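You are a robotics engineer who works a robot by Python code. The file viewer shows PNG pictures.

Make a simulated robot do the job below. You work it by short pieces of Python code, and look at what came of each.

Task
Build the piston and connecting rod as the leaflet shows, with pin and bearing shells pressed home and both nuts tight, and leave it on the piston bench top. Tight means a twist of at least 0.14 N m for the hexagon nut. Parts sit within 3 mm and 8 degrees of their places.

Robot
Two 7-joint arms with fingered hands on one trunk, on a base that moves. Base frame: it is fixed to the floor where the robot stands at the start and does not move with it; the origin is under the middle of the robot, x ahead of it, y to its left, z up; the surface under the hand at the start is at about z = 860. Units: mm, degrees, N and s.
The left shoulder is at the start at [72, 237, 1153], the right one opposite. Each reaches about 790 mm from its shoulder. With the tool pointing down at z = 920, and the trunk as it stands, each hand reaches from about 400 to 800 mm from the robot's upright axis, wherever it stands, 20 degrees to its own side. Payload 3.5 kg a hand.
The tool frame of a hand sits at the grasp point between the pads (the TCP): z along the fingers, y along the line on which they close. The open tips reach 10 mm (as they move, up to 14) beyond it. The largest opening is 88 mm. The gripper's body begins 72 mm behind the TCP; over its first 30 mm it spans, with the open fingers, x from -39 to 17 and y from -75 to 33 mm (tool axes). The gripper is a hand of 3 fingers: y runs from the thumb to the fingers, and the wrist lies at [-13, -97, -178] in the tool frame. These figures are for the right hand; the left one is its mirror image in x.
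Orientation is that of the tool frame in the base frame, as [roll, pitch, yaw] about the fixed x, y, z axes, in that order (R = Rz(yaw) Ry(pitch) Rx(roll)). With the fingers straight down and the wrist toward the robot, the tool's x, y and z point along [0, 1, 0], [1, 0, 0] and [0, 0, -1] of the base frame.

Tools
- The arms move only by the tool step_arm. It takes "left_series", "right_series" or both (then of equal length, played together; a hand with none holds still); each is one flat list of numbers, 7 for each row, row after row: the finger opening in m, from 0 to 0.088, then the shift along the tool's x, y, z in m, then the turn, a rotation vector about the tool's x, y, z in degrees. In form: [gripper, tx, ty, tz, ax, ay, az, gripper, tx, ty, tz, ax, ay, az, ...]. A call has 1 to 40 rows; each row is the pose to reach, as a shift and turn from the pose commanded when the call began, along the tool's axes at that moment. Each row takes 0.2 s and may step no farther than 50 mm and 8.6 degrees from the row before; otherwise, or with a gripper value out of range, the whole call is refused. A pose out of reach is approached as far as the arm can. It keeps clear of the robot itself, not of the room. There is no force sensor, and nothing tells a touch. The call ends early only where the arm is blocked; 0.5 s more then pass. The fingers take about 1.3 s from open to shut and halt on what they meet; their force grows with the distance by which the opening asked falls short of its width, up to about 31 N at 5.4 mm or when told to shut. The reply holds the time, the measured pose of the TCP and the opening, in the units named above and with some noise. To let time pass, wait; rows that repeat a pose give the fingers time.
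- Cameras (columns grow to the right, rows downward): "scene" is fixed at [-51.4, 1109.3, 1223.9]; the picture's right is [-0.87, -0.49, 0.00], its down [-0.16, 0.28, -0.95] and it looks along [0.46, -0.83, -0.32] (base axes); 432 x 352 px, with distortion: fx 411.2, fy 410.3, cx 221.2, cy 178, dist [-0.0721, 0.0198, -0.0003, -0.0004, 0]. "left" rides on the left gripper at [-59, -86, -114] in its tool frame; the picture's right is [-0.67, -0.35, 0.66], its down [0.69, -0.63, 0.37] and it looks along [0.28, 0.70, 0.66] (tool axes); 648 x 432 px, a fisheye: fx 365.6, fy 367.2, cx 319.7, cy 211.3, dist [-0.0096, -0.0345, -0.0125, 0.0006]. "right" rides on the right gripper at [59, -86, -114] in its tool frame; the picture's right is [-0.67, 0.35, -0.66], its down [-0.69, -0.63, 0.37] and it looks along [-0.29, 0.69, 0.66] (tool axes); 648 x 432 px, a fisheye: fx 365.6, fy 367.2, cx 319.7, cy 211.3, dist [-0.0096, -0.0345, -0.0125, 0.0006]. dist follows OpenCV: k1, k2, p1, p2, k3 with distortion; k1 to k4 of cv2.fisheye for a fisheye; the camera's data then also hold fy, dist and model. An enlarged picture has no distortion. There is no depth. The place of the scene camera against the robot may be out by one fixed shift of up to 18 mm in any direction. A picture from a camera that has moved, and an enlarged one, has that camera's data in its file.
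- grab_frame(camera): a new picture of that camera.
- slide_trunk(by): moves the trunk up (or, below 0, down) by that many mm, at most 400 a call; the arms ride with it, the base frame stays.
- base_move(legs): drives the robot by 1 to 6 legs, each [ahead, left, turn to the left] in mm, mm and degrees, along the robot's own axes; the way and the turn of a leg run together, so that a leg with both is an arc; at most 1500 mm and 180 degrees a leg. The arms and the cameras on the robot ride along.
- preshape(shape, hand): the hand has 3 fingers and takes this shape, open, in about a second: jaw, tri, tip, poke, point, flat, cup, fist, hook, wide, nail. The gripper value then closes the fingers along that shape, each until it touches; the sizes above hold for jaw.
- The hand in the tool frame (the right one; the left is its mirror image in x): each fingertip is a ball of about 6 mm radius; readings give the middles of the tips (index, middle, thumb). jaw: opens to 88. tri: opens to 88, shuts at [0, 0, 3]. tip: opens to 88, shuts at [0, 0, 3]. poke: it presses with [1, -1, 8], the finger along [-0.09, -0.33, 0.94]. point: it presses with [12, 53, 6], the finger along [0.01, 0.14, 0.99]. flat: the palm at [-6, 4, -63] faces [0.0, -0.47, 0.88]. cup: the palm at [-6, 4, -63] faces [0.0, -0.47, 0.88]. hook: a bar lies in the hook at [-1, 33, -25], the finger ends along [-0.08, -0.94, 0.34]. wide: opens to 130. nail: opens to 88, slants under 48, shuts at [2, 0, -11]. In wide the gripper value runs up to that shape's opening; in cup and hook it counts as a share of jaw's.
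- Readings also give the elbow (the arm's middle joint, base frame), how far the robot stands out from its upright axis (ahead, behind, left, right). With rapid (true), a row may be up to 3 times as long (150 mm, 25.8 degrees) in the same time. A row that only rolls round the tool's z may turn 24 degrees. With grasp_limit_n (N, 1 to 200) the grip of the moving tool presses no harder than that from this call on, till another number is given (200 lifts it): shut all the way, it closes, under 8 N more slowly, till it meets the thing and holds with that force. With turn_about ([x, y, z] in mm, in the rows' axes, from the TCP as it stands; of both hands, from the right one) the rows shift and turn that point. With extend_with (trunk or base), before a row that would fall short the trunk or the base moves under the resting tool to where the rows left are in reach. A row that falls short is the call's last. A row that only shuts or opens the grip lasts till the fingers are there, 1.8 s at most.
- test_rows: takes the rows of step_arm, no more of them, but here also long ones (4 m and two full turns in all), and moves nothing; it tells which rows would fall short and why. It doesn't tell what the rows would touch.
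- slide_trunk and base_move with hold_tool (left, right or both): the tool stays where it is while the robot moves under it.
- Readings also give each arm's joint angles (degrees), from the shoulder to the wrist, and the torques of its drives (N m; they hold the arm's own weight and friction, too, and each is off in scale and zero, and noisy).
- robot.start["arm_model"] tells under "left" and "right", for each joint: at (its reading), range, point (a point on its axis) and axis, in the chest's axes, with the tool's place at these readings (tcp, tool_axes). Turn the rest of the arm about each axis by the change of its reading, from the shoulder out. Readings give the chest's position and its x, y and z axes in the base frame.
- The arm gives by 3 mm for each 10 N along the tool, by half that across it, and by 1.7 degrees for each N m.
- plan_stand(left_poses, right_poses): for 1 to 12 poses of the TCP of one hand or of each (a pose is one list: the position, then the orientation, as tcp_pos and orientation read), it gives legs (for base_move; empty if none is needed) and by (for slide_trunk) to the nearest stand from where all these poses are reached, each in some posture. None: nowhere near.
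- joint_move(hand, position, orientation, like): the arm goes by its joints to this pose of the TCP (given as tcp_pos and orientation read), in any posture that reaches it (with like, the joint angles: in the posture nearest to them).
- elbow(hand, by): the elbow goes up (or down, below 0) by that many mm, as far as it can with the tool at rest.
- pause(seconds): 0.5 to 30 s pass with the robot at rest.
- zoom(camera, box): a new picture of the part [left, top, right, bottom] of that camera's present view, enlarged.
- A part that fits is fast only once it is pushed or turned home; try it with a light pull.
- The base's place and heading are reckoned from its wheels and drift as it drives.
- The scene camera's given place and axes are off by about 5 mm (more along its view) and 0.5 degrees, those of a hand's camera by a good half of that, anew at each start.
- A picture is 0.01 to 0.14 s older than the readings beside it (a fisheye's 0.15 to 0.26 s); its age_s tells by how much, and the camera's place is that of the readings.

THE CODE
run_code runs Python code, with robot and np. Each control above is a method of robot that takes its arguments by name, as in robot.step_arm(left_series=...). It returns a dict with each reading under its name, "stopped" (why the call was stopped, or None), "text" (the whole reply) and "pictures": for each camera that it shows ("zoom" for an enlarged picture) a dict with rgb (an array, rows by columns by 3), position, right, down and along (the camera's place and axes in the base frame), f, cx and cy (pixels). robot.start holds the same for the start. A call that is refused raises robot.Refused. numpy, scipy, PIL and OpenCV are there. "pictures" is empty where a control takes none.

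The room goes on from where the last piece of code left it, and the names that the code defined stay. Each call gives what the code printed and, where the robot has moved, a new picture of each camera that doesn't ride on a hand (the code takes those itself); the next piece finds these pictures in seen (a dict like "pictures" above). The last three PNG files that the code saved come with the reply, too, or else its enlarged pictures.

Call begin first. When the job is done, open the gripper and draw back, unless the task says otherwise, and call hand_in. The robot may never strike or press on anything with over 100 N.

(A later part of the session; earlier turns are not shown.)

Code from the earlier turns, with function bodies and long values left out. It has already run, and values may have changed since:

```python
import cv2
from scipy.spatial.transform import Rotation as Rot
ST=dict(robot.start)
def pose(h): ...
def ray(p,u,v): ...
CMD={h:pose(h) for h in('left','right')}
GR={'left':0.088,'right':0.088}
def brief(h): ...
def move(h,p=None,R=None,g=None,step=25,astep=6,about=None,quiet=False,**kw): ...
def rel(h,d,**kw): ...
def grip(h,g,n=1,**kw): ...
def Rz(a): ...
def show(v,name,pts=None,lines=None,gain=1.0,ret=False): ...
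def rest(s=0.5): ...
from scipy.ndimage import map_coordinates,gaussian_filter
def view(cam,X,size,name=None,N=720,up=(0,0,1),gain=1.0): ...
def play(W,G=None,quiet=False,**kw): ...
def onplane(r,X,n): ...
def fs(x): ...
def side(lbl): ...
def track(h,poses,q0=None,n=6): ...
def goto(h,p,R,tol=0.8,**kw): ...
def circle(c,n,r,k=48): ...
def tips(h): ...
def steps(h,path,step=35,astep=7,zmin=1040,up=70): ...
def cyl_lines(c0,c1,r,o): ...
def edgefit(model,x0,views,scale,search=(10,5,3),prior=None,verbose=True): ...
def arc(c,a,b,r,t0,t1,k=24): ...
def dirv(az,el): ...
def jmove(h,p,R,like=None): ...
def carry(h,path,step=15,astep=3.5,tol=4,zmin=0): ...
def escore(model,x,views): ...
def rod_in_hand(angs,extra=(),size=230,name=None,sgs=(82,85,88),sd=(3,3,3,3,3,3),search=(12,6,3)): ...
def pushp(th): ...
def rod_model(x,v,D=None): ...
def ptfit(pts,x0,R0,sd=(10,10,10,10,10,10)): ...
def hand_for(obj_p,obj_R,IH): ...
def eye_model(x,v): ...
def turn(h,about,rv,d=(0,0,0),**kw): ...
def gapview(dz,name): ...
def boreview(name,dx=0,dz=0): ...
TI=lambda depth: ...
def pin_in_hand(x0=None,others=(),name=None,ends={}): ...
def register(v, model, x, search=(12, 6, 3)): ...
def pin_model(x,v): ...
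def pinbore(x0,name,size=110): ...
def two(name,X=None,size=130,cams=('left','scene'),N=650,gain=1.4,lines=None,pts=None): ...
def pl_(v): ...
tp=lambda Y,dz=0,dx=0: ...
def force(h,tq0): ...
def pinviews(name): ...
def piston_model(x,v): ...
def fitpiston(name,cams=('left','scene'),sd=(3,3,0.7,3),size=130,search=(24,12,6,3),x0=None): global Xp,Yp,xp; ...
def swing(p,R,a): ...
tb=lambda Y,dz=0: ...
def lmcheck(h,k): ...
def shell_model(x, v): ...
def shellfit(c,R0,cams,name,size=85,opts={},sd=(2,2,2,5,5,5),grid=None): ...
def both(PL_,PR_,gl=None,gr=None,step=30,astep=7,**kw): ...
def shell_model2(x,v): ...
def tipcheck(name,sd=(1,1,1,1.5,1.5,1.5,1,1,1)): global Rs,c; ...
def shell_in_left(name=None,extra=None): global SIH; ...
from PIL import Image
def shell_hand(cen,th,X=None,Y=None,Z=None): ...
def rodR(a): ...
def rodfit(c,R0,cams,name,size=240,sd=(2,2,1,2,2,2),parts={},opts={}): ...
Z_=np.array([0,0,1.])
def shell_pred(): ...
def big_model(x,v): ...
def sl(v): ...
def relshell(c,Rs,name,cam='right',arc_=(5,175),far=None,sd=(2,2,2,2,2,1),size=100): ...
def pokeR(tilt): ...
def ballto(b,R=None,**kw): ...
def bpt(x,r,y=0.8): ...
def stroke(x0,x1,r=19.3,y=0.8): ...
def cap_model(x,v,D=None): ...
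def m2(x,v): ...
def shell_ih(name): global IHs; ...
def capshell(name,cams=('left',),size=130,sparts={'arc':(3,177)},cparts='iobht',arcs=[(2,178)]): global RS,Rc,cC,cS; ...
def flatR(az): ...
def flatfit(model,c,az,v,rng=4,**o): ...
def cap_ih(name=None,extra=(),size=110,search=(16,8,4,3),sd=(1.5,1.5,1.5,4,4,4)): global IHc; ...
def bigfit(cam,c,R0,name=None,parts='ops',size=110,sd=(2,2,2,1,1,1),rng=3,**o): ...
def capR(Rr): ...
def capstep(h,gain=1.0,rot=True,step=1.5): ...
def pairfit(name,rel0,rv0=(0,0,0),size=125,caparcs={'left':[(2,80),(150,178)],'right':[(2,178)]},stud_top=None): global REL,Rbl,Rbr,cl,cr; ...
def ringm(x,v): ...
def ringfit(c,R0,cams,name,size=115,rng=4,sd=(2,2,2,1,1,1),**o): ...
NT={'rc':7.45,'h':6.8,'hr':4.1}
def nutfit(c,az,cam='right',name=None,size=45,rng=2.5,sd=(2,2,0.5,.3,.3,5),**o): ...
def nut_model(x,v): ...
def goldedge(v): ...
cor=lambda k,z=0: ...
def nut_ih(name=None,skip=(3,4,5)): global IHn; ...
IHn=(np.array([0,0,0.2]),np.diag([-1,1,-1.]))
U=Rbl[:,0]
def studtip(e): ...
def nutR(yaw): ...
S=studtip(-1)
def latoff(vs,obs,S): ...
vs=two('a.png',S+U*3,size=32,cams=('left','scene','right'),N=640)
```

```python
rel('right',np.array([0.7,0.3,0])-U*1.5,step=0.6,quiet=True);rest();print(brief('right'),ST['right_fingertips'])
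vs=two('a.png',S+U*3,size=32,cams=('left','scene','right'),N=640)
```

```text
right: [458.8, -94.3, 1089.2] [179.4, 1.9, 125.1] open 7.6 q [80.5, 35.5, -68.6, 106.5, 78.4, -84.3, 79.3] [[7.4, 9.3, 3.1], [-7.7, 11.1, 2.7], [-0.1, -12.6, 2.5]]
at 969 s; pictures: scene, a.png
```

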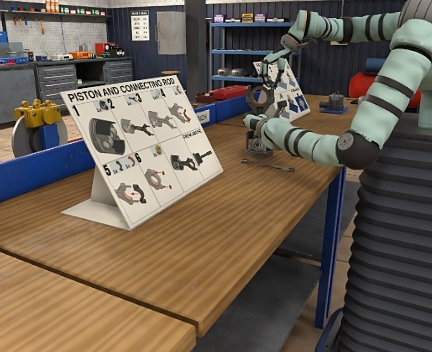

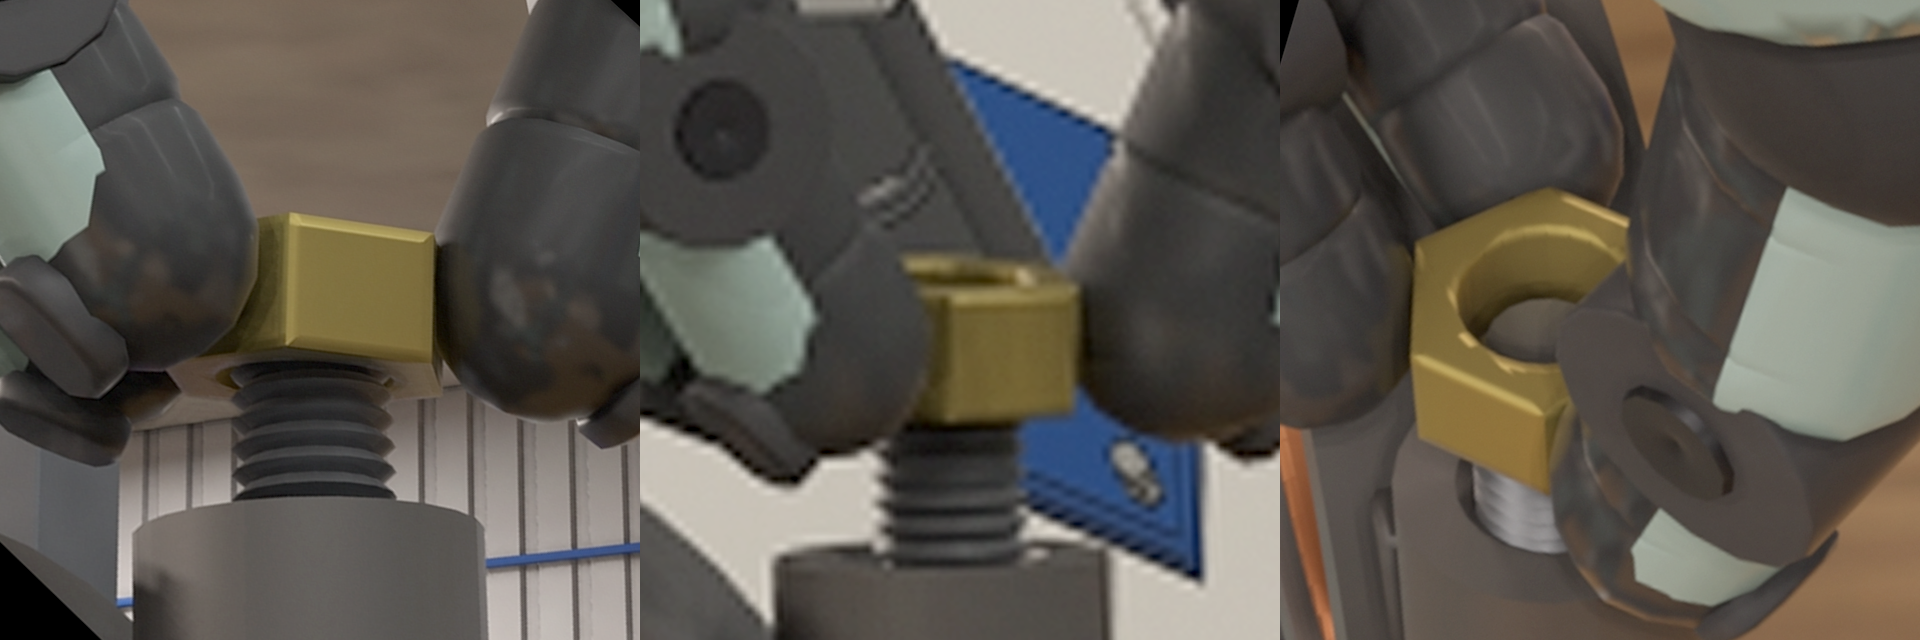

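```python
ims=[]
for k in range(3):
    rel('right',-U*1.2,step=0.6,quiet=True);rest()
    v=view('left',S+U*0,32,None,N=600);ims.append(show(v,None,gain=1.4,ret=True))
Image.fromarray(np.hstack(ims)).save('a.png');print(brief('right'),ST['right_fingertips'])
```

```text
right: [459.3, -94.3, 1086.3] [179.4, 1.9, 125.1] open 7.6 q [80.2, 35.3, -68.7, 106.3, 77.9, -84.1, 79.2] [[7.4, 9.3, 3.1], [-7.7, 11.1, 2.7], [-0.1, -12.6, 2.5]]
at 973 s; pictures: scene, a.png
```

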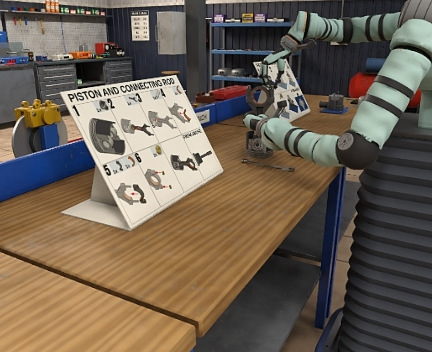

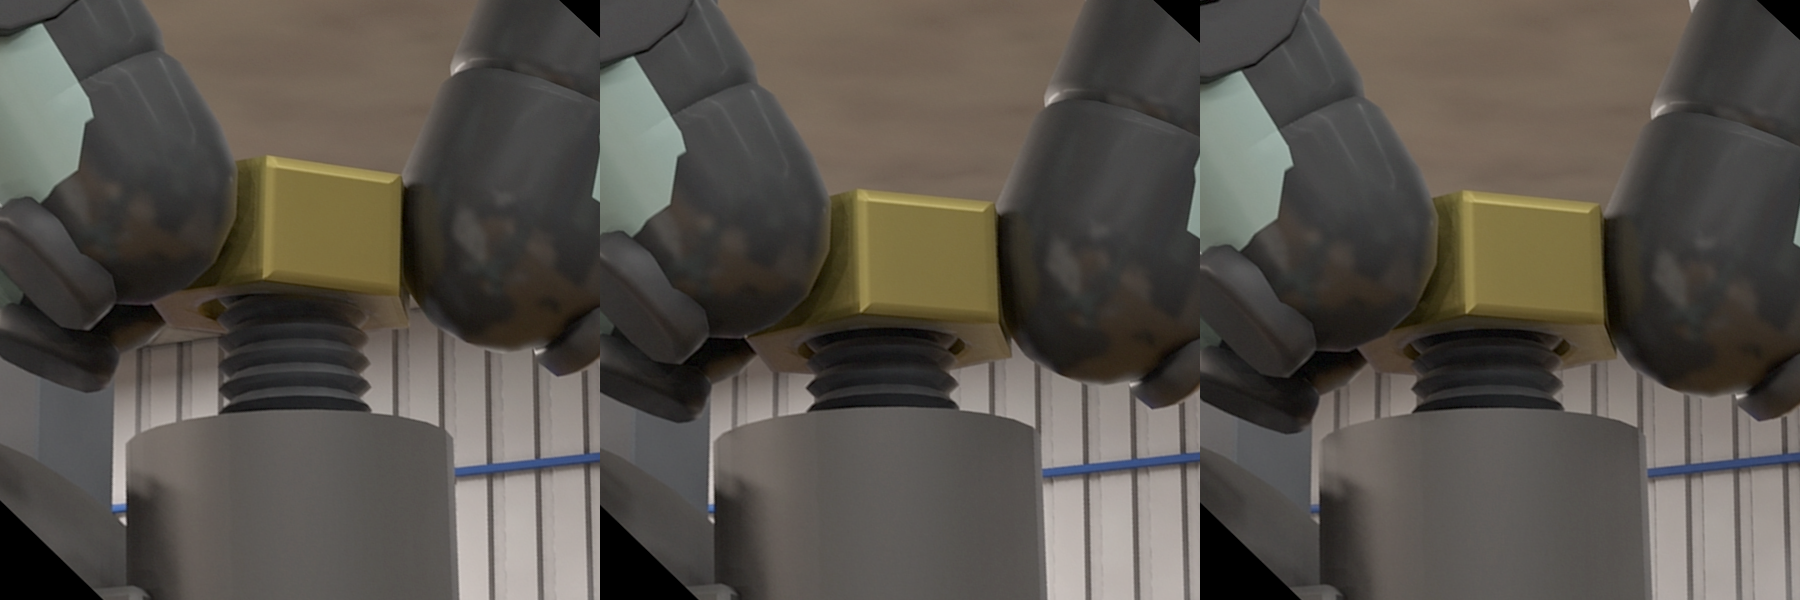

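```python
p0,R0=CMD['right'];NC=p0+R0@IHn[0]+U*0.5;print(NC)
def spin(c,y0,y1,dz=0,step=10,off=None,g=None,**kw):
    n=max(1,int(np.ceil(abs(y1-y0)/step)));W=[]
    for k in range(1,n+1):
        y=y0+(y1-y0)*k/n;R=nutR(y);W.append((c(y) if callable(c) else c)+U*dz*k/n-(R@off if off is not None else 0));W[-1]=(W[-1],R)
    return play({'right':W},None if g is None else {'right':[g/1000]*n},quiet=True,**kw)
spin(NC,35,-15,dz=-0.2,step=8,off=IHn[0]);rest();print(brief('right'),ST['right_fingertips'],ST['right_elbow'])
vs=two('a.png',S+U*0,size=36,cams=('left','scene','right'),N=600)
```

```text
[ 459.62  -95.69 1086.1 ]
right: [459.8, -94.5, 1085.8] [177.9, 0.8, 75.2] open 7.5 q [93.6, 24.4, -80.9, 99.3, 94.6, -117.0, 148.1] [[7.4, 9.3, 3.1], [-7.7, 11.1, 2.7], [-0.1, -12.6, 2.5]] [345.3, -365.9, 1302.7]
at 975 s; pictures: scene, a.png
```

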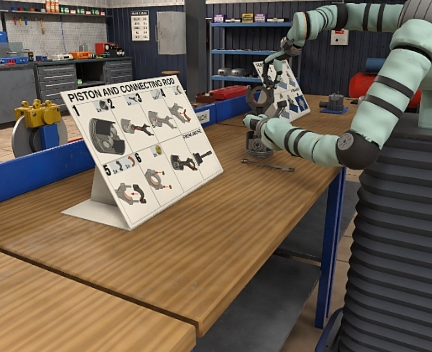

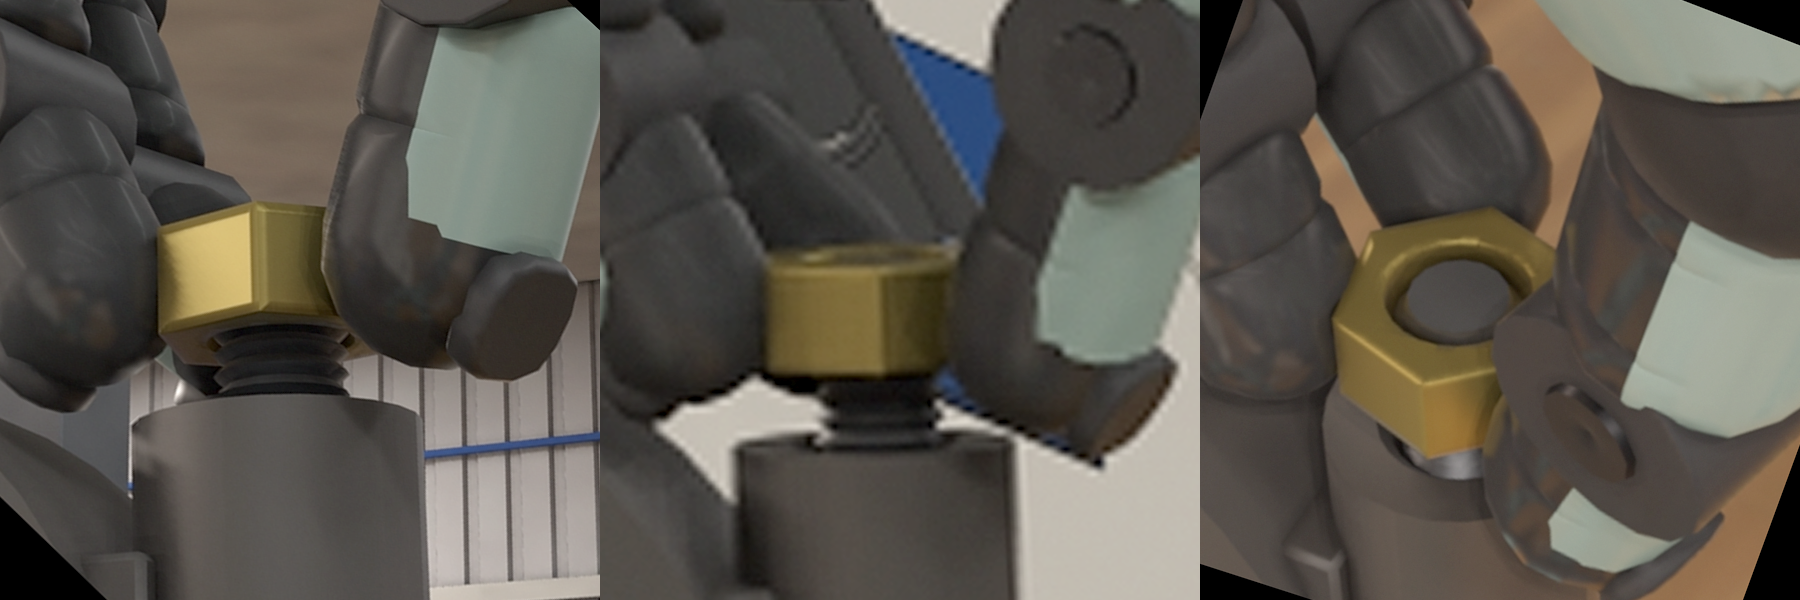

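```python
grip('right',15,2,quiet=True);GR['right']=0.020
move('right',NC+U*7,nutR(-15),step=3,quiet=True)
spin(NC+U*7,-15,143,step=12);rest();print(brief('right'),ST['right_elbow'])
def nutmeas(name=None,az=None,skip=(),sd=(1.5,1.5,.3,.3,.3,6)):
    # nut on a stud, seen by the right camera; height from NZ (base frame)
    global NM
    v=view('right',NM-U*3,42,None,N=560);Q=Rot.from_rotvec(np.cross(Z_,U)).as_matrix();v['R0']=Q;g=np.arange(-3,3.1,.6)
    def m(x,v):
        v2=dict(position=v['position'],R0=Q@Rz(x[3]),vis=(True,False,[False]*6));return nut_model(np.r_[x[:3],0,0,0],v2)[:6]
    def hole(x,v): return [circle(x[:3],U,NT['hr']+0.1,24)]
    c=[(escore(m,np.r_[NM+[a,b,0],r],[v]),a,b,r) for a in g for b in g for r in(np.arange(0,60,6) if az is None else az+np.array([-8,-4,0,4,8]))];_,a,b,r=max(c)
    x=edgefit(m,np.r_[NM+[a,b,0],r],[v],(1.5,1.5,.2,5),search=(8,5,3),verbose=False)
    if name: show(v,name,lines=[(l,0) for l in m(x,v)],gain=1.3)
    t,R=pose('right');return x[:3],x[3]%60,R.T@(x[:3]-t)
NM=NC+[0,0,-0.2]
print(nutmeas('b.png'))
vs=two('a.png',S+U*0,size=60,cams=('left','scene','right'),N=600)
```

```text
right: [459.3, -96.7, 1092.6] [-177.9, 0.2, -126.9] open 20.1 q [82.7, 17.5, -56.8, 56.9, 149.6, -119.6, -45.6] [340.8, -349.6, 1245.9]
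(array([ 460.25,  -96.14, 1085.9 ]), np.float64(49.859154751121416), array([-1.  , -0.17,  6.71]))
at 981 s; pictures: scene, b.png, a.png
```

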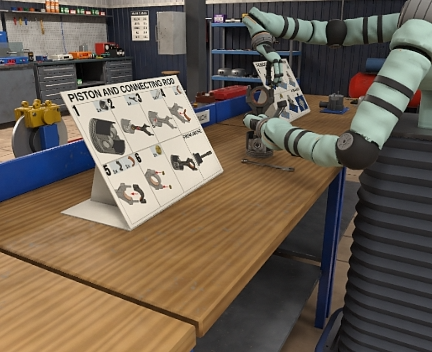

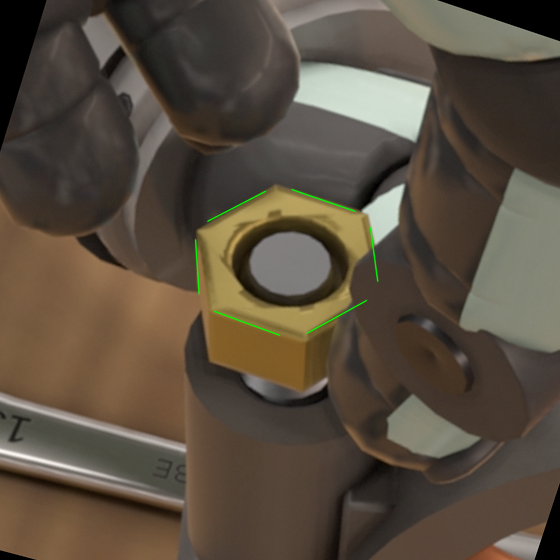

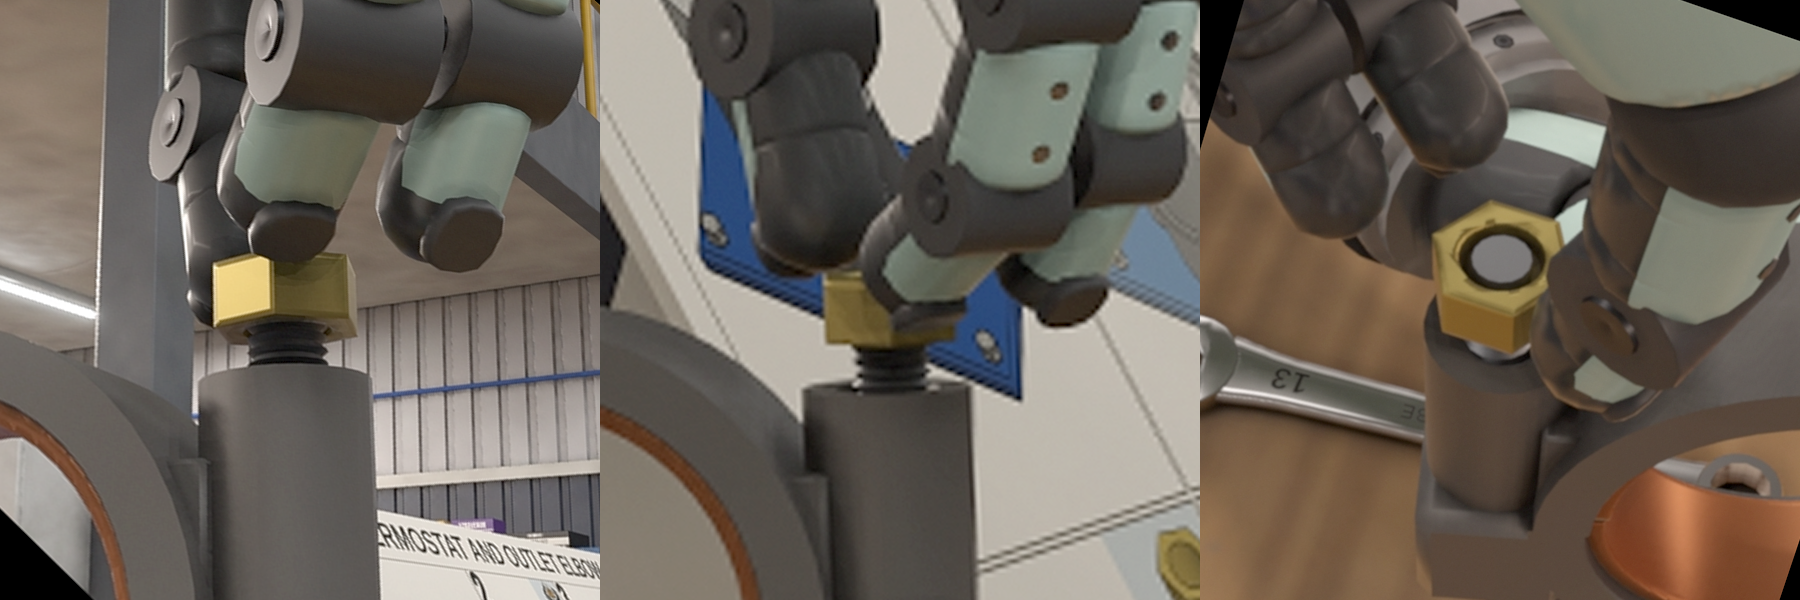

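```python
p0,R0=CMD['right'];cA=p0+R0@np.array([-1.0,-0.2,6.7]);print(cA)   # nut top centre, in command coordinates
move('right',cA+U*0.6,nutR(140),step=3,quiet=True);rest()
gs=[14,8,8,8];play({'right':[CMD['right']]*len(gs)},{'right':[g/1000 for g in gs]},grasp_limit_n=4,quiet=True);rest();print(ST['right_fingertips'])
tqa=np.array(ST['right_joint torques'])
spin(cA+U*0.6,140,78,dz=-0.2,step=10);rest();print(ST['right_fingertips'],np.array(ST['right_joint torques'])-tqa)
vs=two('a.png',S+U*0,size=45,cams=('left','scene','right'),N=560)
grip('right',21,3,quiet=True);rest()
NM[2]-=0.2;print(nutmeas('b.png'))
```

```text
[ 460.37  -95.01 1086.4 ]
[[7.0, 9.6, 3.2], [-6.9, 10.8, 2.7], [-0.4, -11.1, 2.0]]
[[7.0, 9.6, 3.2], [-6.2, 10.3, 3.3], [-0.4, -11.1, 2.0]] [-1.32 -0.26  1.67 -0.91 -0.27  0.08 -0.01]
(array([ 460.82,  -95.63, 1085.66]), np.float64(0.8589712280215219), array([-0.46, -0.23,  0.56]))
at 989 s; pictures: scene, a.png, b.png
```

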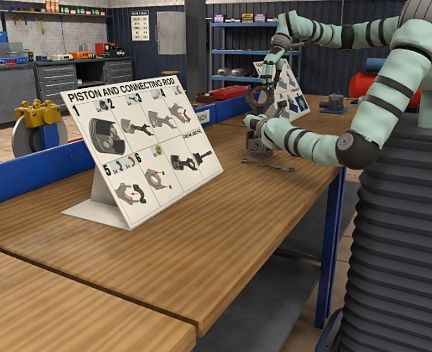

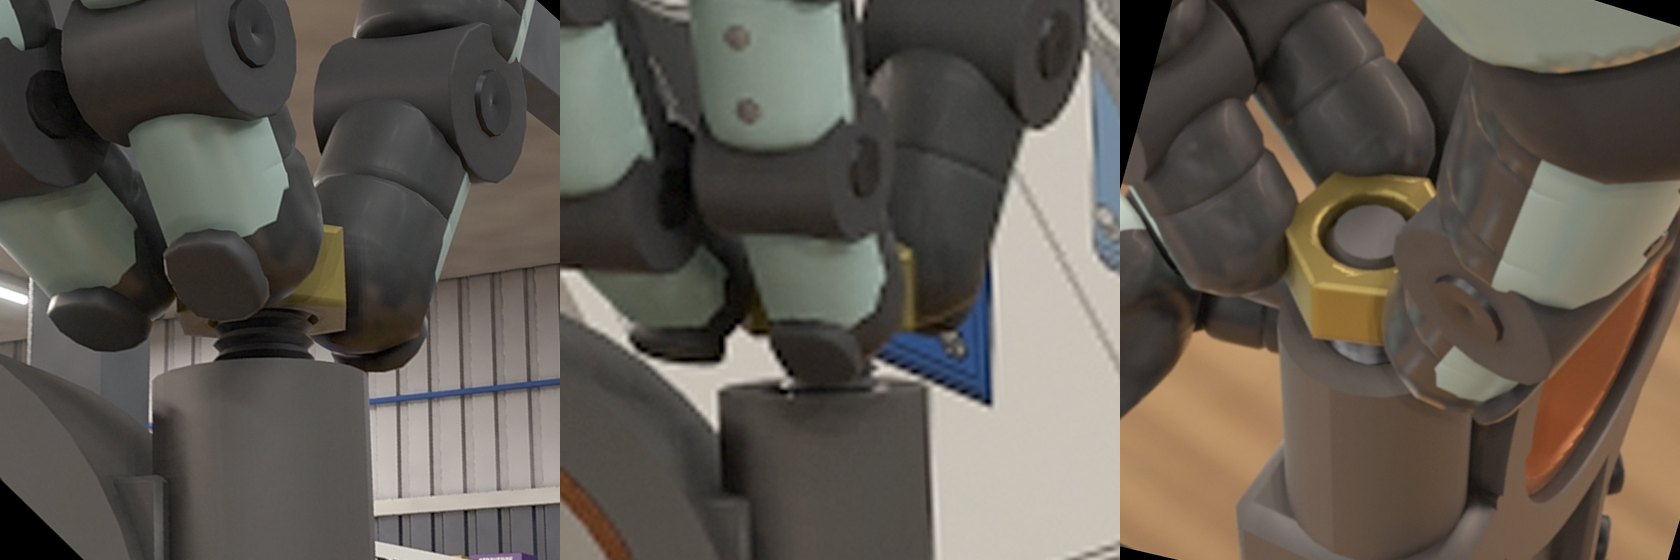

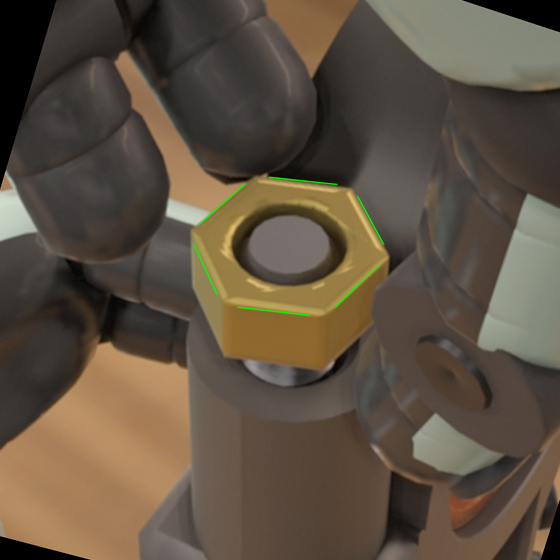

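```python
NS={'az':0.9,'yaw':78,'tot':0}
def nstroke(lo=66,hi=146,lim=4,g=8,gopen=21,hz=0.6,pitch=1.25,name=None,ys=None,step=11):
    global cA
    if ys is None:
        ys=hi+8-((hi+8-(NS['az']+90))%60);ys=min(ys,hi)
        if ys-lo<45: ys=hi
    spin(cA+U*hz,NS['yaw'],ys,step=14,g=gopen)
    gs=[14,g,g,g];play({'right':[CMD['right']]*len(gs)},{'right':[x/1000 for x in gs]},grasp_limit_n=lim,quiet=True)
    r=spin(cA+U*hz,ys,lo,dz=-(ys-lo-12)/360*pitch,step=step);rest();tq=np.array(ST['right_joint torques']);ft=ST['right_fingertips']
    grip('right',gopen,3,quiet=True);rest();NS['yaw']=lo
    exp=NS['az']-(ys-lo-12);c,az,d=nutmeas(name)
    turned=(ys-lo-12)-(((az-exp)+30+10)%60-30-10)
    NS['az']=az;NS['tot']+=turned;cA=cA-U*turned/360*pitch;NM[:2]=c[:2];NM[2]-=turned/360*pitch
    print(f'stroke {ys:.0f}->{lo}: turned {turned:.0f} total {NS["tot"]:.0f} az {az:.1f} in tool',d.round(1),'dtq',(tq-np.array(ST['right_joint torques']))[4:].round(2),r['stopped'] or '')
    return turned,ys-lo
cA=cA-U*0.17
for k in range(8):
    tr,st=nstroke(name='b.png')
    if tr<st-35: break
spin(cA+U*0.6,NS['yaw'],50,g=21);NS['yaw']=50;rest()
vs=two('a.png',S+U*0,size=40,cams=('left','scene'),N=600)
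```

```text
stroke 146->66: turned 55 total 55 az 6.3 in tool [0.8 0.2 1.4] dtq [ 0.    0.08 -0.06] 
stroke 146->66: turned 93 total 148 az 33.2 in tool [0.3 1.7 0.6] dtq [-0.1  -0.01 -0.07] 
stroke 123->66: turned 50 total 198 az 43.0 in tool [-1.2  2.   1.1] dtq [ 0.02 -0.06 -0.02] 
stroke 133->66: turned 40 total 238 az 3.0 in tool [-0.6  0.6  1.1] dtq [0.19 0.12 0.01] 
stroke 146->66: turned 69 total 307 az 54.0 in tool [-0.2  1.3  1.5] dtq [ 0.15  0.09 -0.02] 
stroke 144->66: turned 75 total 382 az 39.2 in tool [-1.1  0.8  1.5] dtq [-0.05  0.01 -0.03] 
stroke 129->66: turned 35 total 417 az 3.9 in tool [-1.1  3.1  0.7] dtq [ 0.08  0.04 -0.01] 
stroke 146->66: turned 102 total 519 az 21.8 in tool [-1.3  2.   0. ] dtq [-0.14 -0.1  -0.07]
at 1054 s; pictures: scene, b.png, a.png
```

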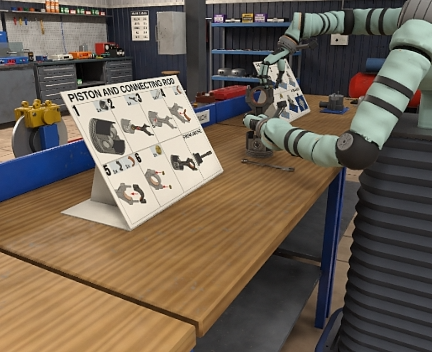

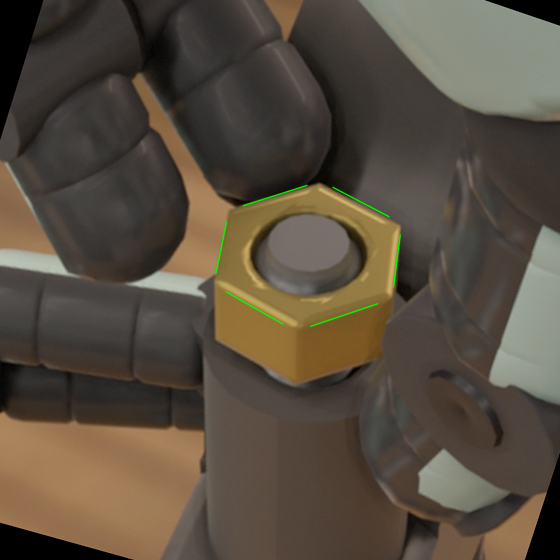

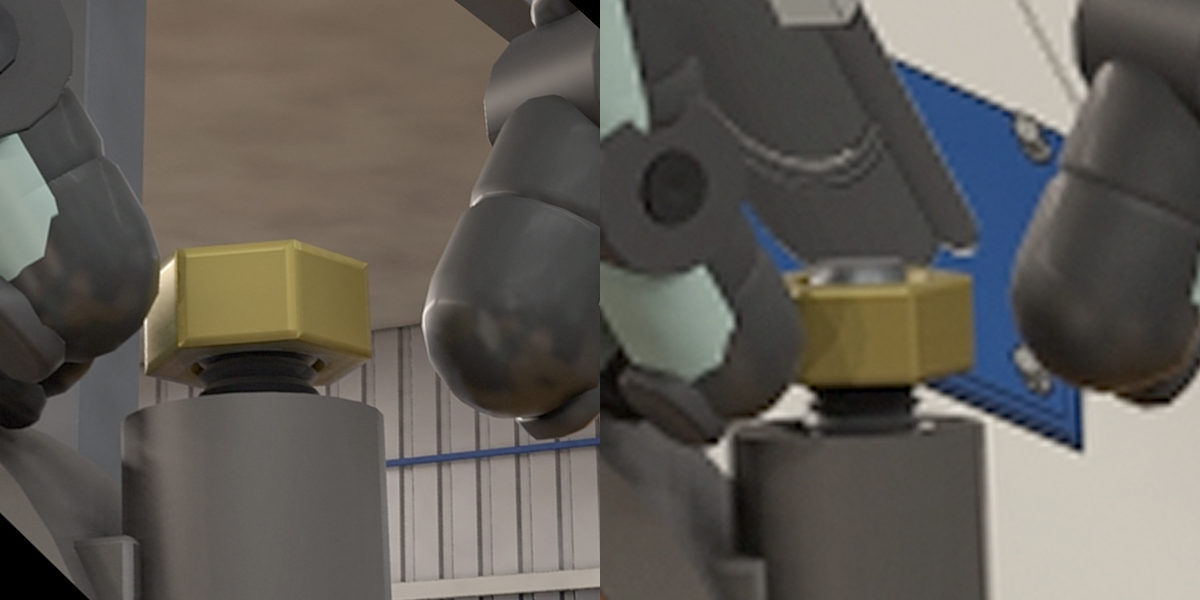

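```python
NM[2]=1084.7;cA=cA+U*0.7+np.array([0.4,0.9,0])
def nstroke(lo=70,hi=146,lim=7,g=7,gopen=21,hz=0.8,pitch=1.1,name=None,ys=None,step=12,cg=0.3,lost=15):
    global cA
    if ys is None:
        ys=hi+12-((hi+12-(NS['az']+90))%60);ys=min(ys,hi)
        if ys-lo<55: ys=hi
    spin(cA+U*hz,NS['yaw'],ys,step=16,g=gopen)
    gs=[14,g,g,g];play({'right':[CMD['right']]*len(gs)},{'right':[x/1000 for x in gs]},grasp_limit_n=lim,quiet=True)
    r=spin(cA+U*hz,ys,lo,dz=-(ys-lo-12)/360*pitch,step=step);rest();tq=np.array(ST['right_joint torques']);ft=ST['right_fingertips']
    grip('right',gopen,3,quiet=True);rest();NS['yaw']=lo
    c,az,d=nutmeas(name);mx=ys-lo+5
    turned=mx-((mx-(NS['az']-az))%60)
    NS['az']=az;NS['tot']+=turned;cA=cA-U*turned/360*pitch+cg*(CMD['right'][1]@[d[0],d[1],0]);NM[:2]=c[:2];NM[2]-=turned/360*pitch
    print(f'stroke {ys:.0f}->{lo}: turned {turned:.0f} total {NS["tot"]:.0f} az {az:.1f} in tool',d.round(1),'dtq',(tq-np.array(ST['right_joint torques']))[4:].round(2),r['stopped'] or '')
    return turned,ys-lo
NS['tot']=0
for k in range(9):
    tr,st=nstroke(name='b.png')
def gapview(name,yaw=None):
    return two(name,S+U*-2,size=40,cams=('left','scene'),N=600)
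gapview('a.png')
```

```text
stroke 146->70: turned 63 total 63 az 19.1 in tool [-2.   1.8  2.8] dtq [-0.1  -0.05 -0.06] 
stroke 146->70: turned 32 total 95 az 47.1 in tool [-0.1  1.8  0.8] dtq [ 0.17 -0.07  0.03] 
stroke 137->70: turned 50 total 145 az 56.6 in tool [-0.3 -0.1  2.5] dtq [ 0.11  0.1  -0.01] 
stroke 146->70: turned 59 total 204 az 57.9 in tool [ 0.5 -0.2  0.5] dtq [-0.02 -0.05 -0.04] 
stroke 146->70: turned 71 total 275 az 47.1 in tool [-1.1  1.   1.7] dtq [ 0.01 -0.02 -0.02] 
stroke 137->70: turned 58 total 333 az 48.8 in tool [-0.3  0.5  1.4] dtq [ 0.03  0.02 -0.06] 
stroke 139->70: turned 62 total 395 az 46.4 in tool [ 0.8 -0.8  0.8] dtq [-0.1   0.01 -0.01] 
stroke 136->70: turned 50 total 445 az 56.5 in tool [0.6 0.4 1.5] dtq [ 0.17  0.04 -0.05] 
stroke 146->70: turned 61 total 507 az 55.2 in tool [ 1.2 -0.9  1.2] dtq [-0.01  0.    0.  ]
at 1125 s; pictures: scene, b.png, a.png
```

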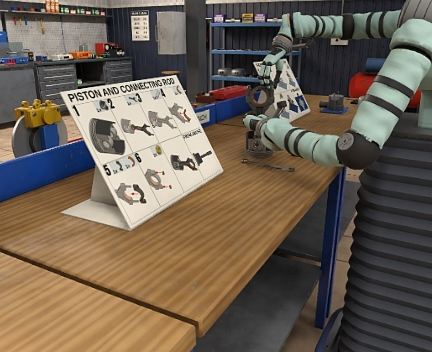

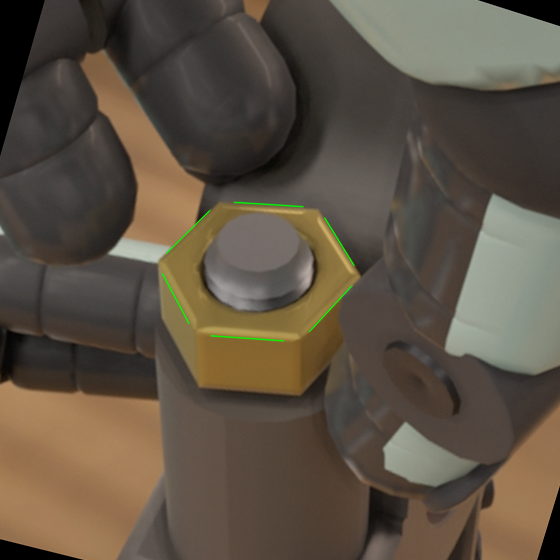

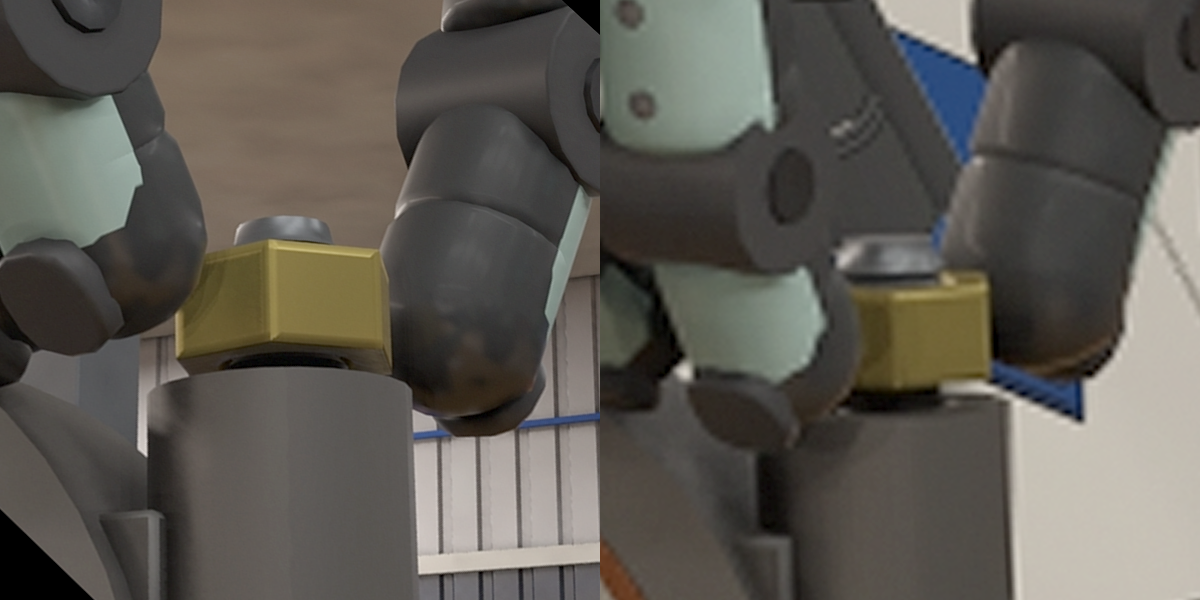

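```python
NS['tot']=0
for k in range(7):
    tr,st=nstroke(lo=80,hi=148,name='b.png',pitch=1.25,hz=1.0)
    if tr<25 or tr>st+2: break
gapview('a.png')
```

```text
stroke 145->80: turned 59 total 59 az 56.1 in tool [0.1 0.5 1.7] dtq [-0.05  0.11 -0.06] 
stroke 146->80: turned 48 total 107 az 8.3 in tool [-0.5  0.3  1. ] dtq [ 0.17  0.09 -0.01] 
stroke 148->80: turned 59 total 165 az 9.7 in tool [ 0.4 -0.8  2.2] dtq [0.22 0.12 0.  ] 
stroke 148->80: turned 61 total 227 az 8.3 in tool [0.7 0.7 1.5] dtq [ 0.17  0.14 -0.02] 
stroke 148->80: turned 57 total 284 az 11.1 in tool [ 0.9 -0.2  1.2] dtq [ 0.15  0.04 -0.04] 
stroke 148->80: turned 61 total 345 az 10.4 in tool [ 1.1 -0.3  1.5] dtq [0.15 0.04 0.04] 
stroke 148->80: turned 59 total 404 az 11.5 in tool [-0.1 -0.6  1.4] dtq [ 0.12 -0.01 -0.01]
at 1177 s; pictures: scene, b.png, a.png
```

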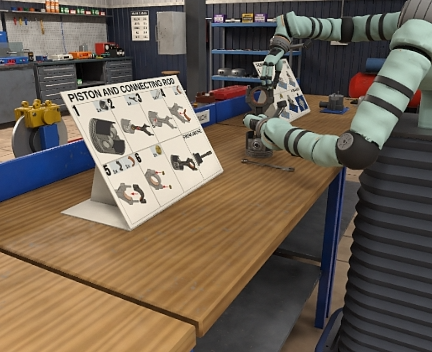

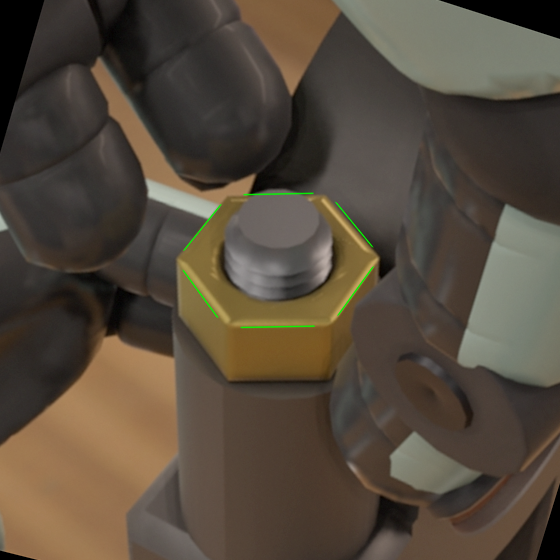

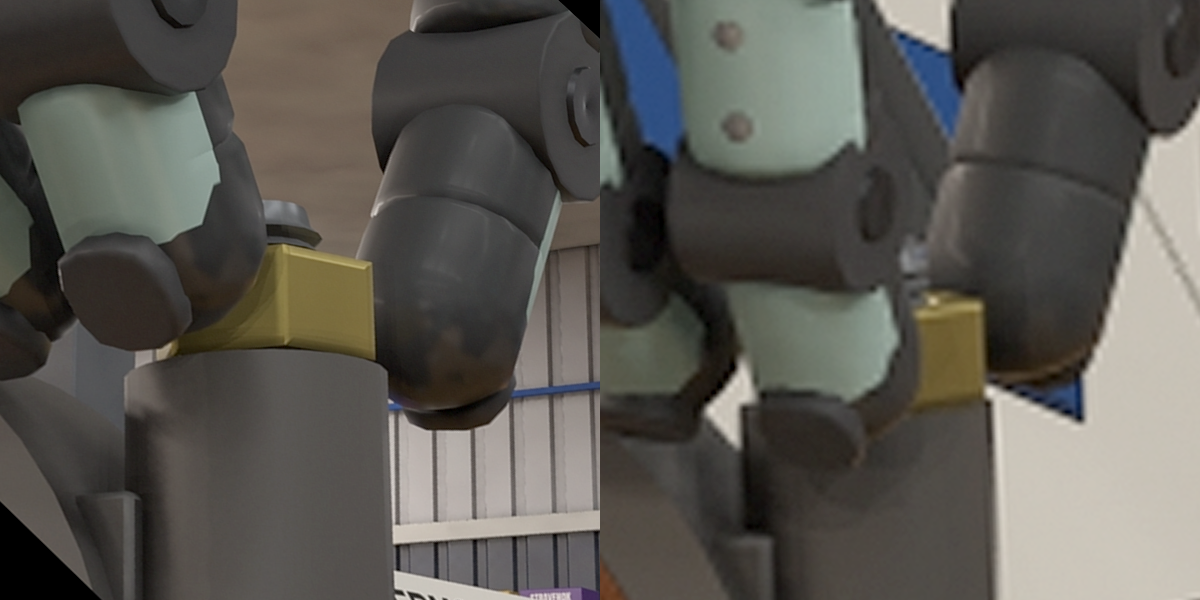

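```python
for k in range(4):
    ys=NS['az']+90;ys=ys+60*np.floor((150-ys)/60)
    if ys<112: ys+=30
    tr,st=nstroke(lo=ys-36,ys=ys,name='b.png',pitch=1.25,hz=1.0,lim=10,g=6,step=6)
    if tr<12: break
gapview('a.png')
```

```text
stroke 132->95.54028818532603: turned 24 total 428 az 47.2 in tool [0.2 0.1 1.1] dtq [-0.38 -0.09 -0.03] 
stroke 137->101.2463990402112: turned 30 total 458 az 17.5 in tool [0.2 1.2 1.5] dtq [0.16 0.08 0.  ] 
stroke 138->101.52535332984277: turned 30 total 488 az 47.1 in tool [-1.2 -0.5  1.2] dtq [-0.13 -0.07 -0.04] 
stroke 137->101.1484540996104: turned 39 total 527 az 8.5 in tool [ 0.6 -0.7  1.7] dtq [0.05 0.03 0.02]
at 1205 s; pictures: scene, b.png, a.png
```

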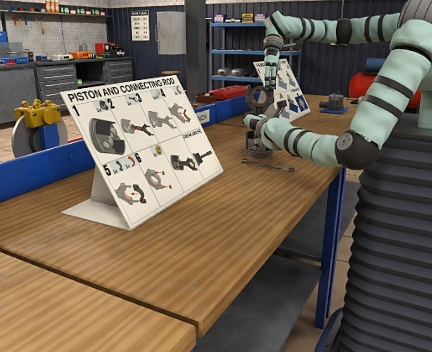

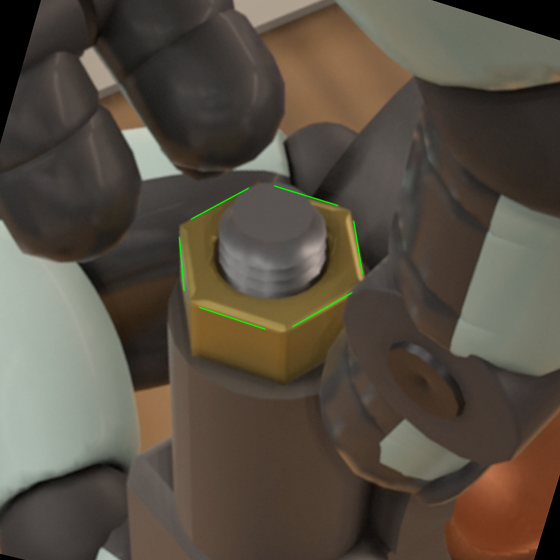

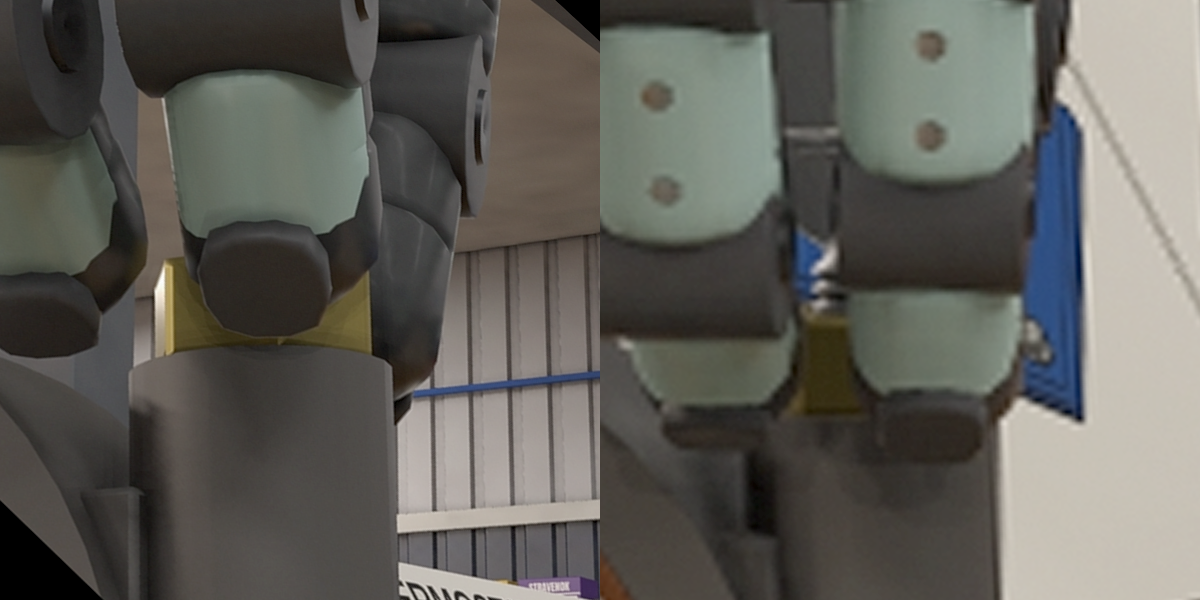

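```python
def shorts(n,hi=150,lomin=112,L=36,**kw):
    for k in range(n):
        ys=NS['az']+90;ys=ys+60*np.floor((hi-ys)/60)
        if ys<lomin: ys+=30
        tr,st=nstroke(lo=round(ys-L),ys=round(ys),name='b.png',pitch=1.25,step=6,**kw)
        if tr<12: return True
shorts(6,hz=1.0,lim=10,g=6)
gapview('a.png')
```

```text
stroke 128->92: turned 14 total 540 az 55.0 in tool [-0.4  0.3  1. ] dtq [-0.15 -0.08 -0.02] 
stroke 145->109: turned 29 total 570 az 25.5 in tool [-0.3  3.   1.7] dtq [-0.06 -0.07  0.06] 
stroke 116->80: turned -10 total 559 az 35.7 in tool [-0.5  2.5  1.6] dtq [ 0.06  0.09 -0.04]
at 1225 s; pictures: scene, b.png, a.png
```

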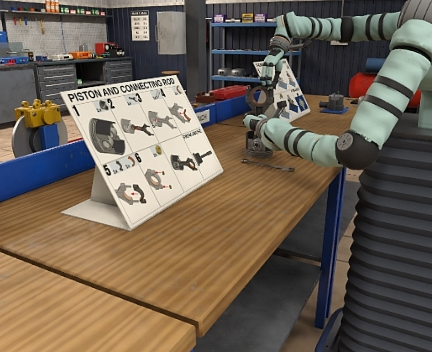

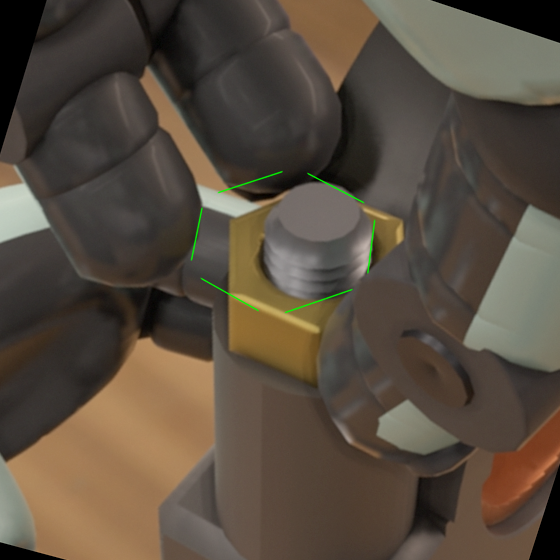

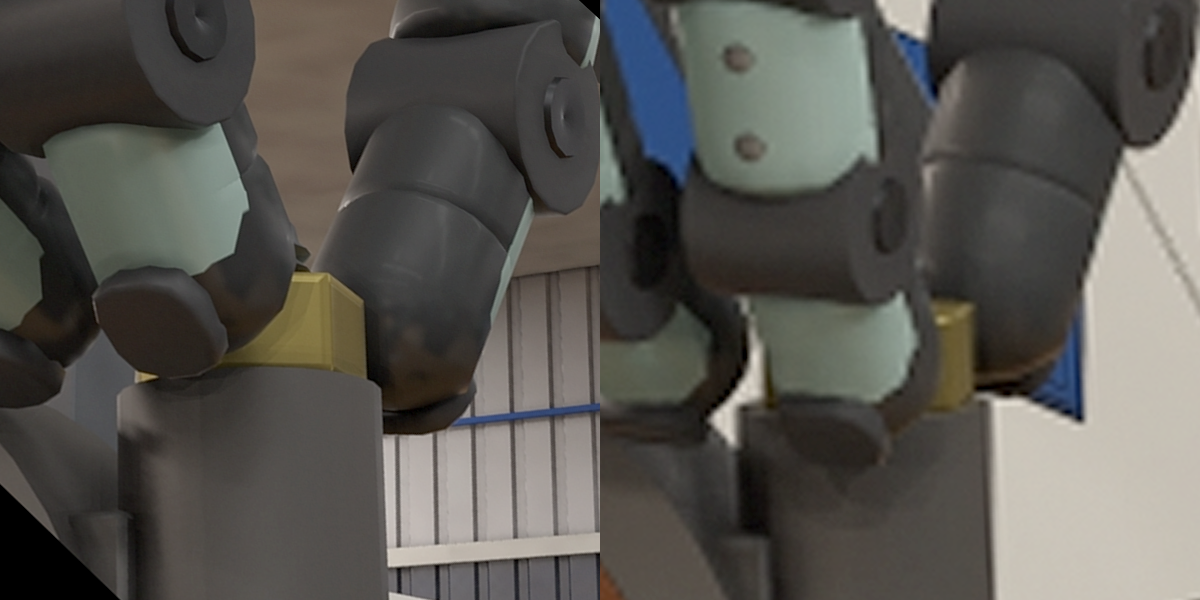

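```python
def goldv(v):
    a=np.asarray(v['rgb']).astype(np.float32);hsv=cv2.cvtColor(a/255,cv2.COLOR_RGB2HSV)
    m=np.clip((hsv[...,0]-35)/4,0,1)*np.clip((62-hsv[...,0])/4,0,1)*np.clip((hsv[...,1]-0.3)/0.15,0,1)*np.clip((hsv[...,2]-0.15)/0.1,0,1)
    return gaussian_filter(m,1.5)
def nutmeas(name=None,az=None,rng=4.5):
    global NM
    v=view('right',NM-U*3,42,None,N=560);Q=Rot.from_rotvec(np.cross(Z_,U)).as_matrix();M=goldv(v)
    lum=np.asarray(v['rgb']).astype(np.float32)
    v2=dict(v);v2['rgb']=np.clip(lum*(0.25+0.75*M[...,None]),0,255).astype(np.uint8)
    def m(x,v):
        R=Q@Rz(x[3]);C=[x[:3]+R@[NT['rc']*np.cos(a),NT['rc']*np.sin(a),0] for a in np.radians(np.arange(0,361,60))];s=np.linspace(.15,.85,6)[:,None]
        o=(v['position']-x[:3]);o-=U*(o@U);o/=np.linalg.norm(o);L=[];key=round(x[3]/20) if 0 else 0
        if '_f' not in v or v.get('_free'): v['_f']=[(C[k]+C[k+1]-2*x[:3])@o/13 for k in range(6)]
        for k in range(6):
            e=C[k]*(1-s)+C[k+1]*s
            if v['_f'][k]>-0.85: L.append(e)
            if v['_f'][k]>0.25: L.append(e-U*NT['h'])
        return L
    g=np.arange(-rng,rng+.1,.75);v2['_free']=True
    c=[(escore(m,np.r_[NM+[a,b,0],r],[v2]),a,b,r) for a in g for b in g for r in np.arange(0,60,7.5)];_,a,b,r=max(c)
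    m(np.r_[NM+[a,b,0],r],v2);v2['_free']=False
    x=edgefit(m,np.r_[NM+[a,b,0],r],[v2],(1.5,1.5,.2,5),search=(9,5,3),verbose=False)
    if name: Image.fromarray(np.hstack([show(w,None,lines=[(l,0) for l in m(x,v2)],gain=1.3,ret=True) for w in(v,v2)])).save(name)
    t,R=pose('right');return x[:3],x[3]%60,R.T@(x[:3]-t)
NM=np.array([460.5,-95.5,1081.4])
print(cA,nutmeas('a.png'))
move('right',cA+U*9,nutR(110),step=4,quiet=True);NS['yaw']=110;rest();print(nutmeas('b.png'))
```

```text
[ 460.96  -91.52 1081.58] (array([ 462.23,  -93.14, 1081.39]), np.float64(43.923581917981586), array([-1.55, -0.24,  1.47]))
(array([ 461.64,  -94.64, 1081.37]), np.float64(43.66176198946699), array([-0.47, -1.82,  9.4 ]))
at 1227 s; pictures: scene, a.png, b.png
```

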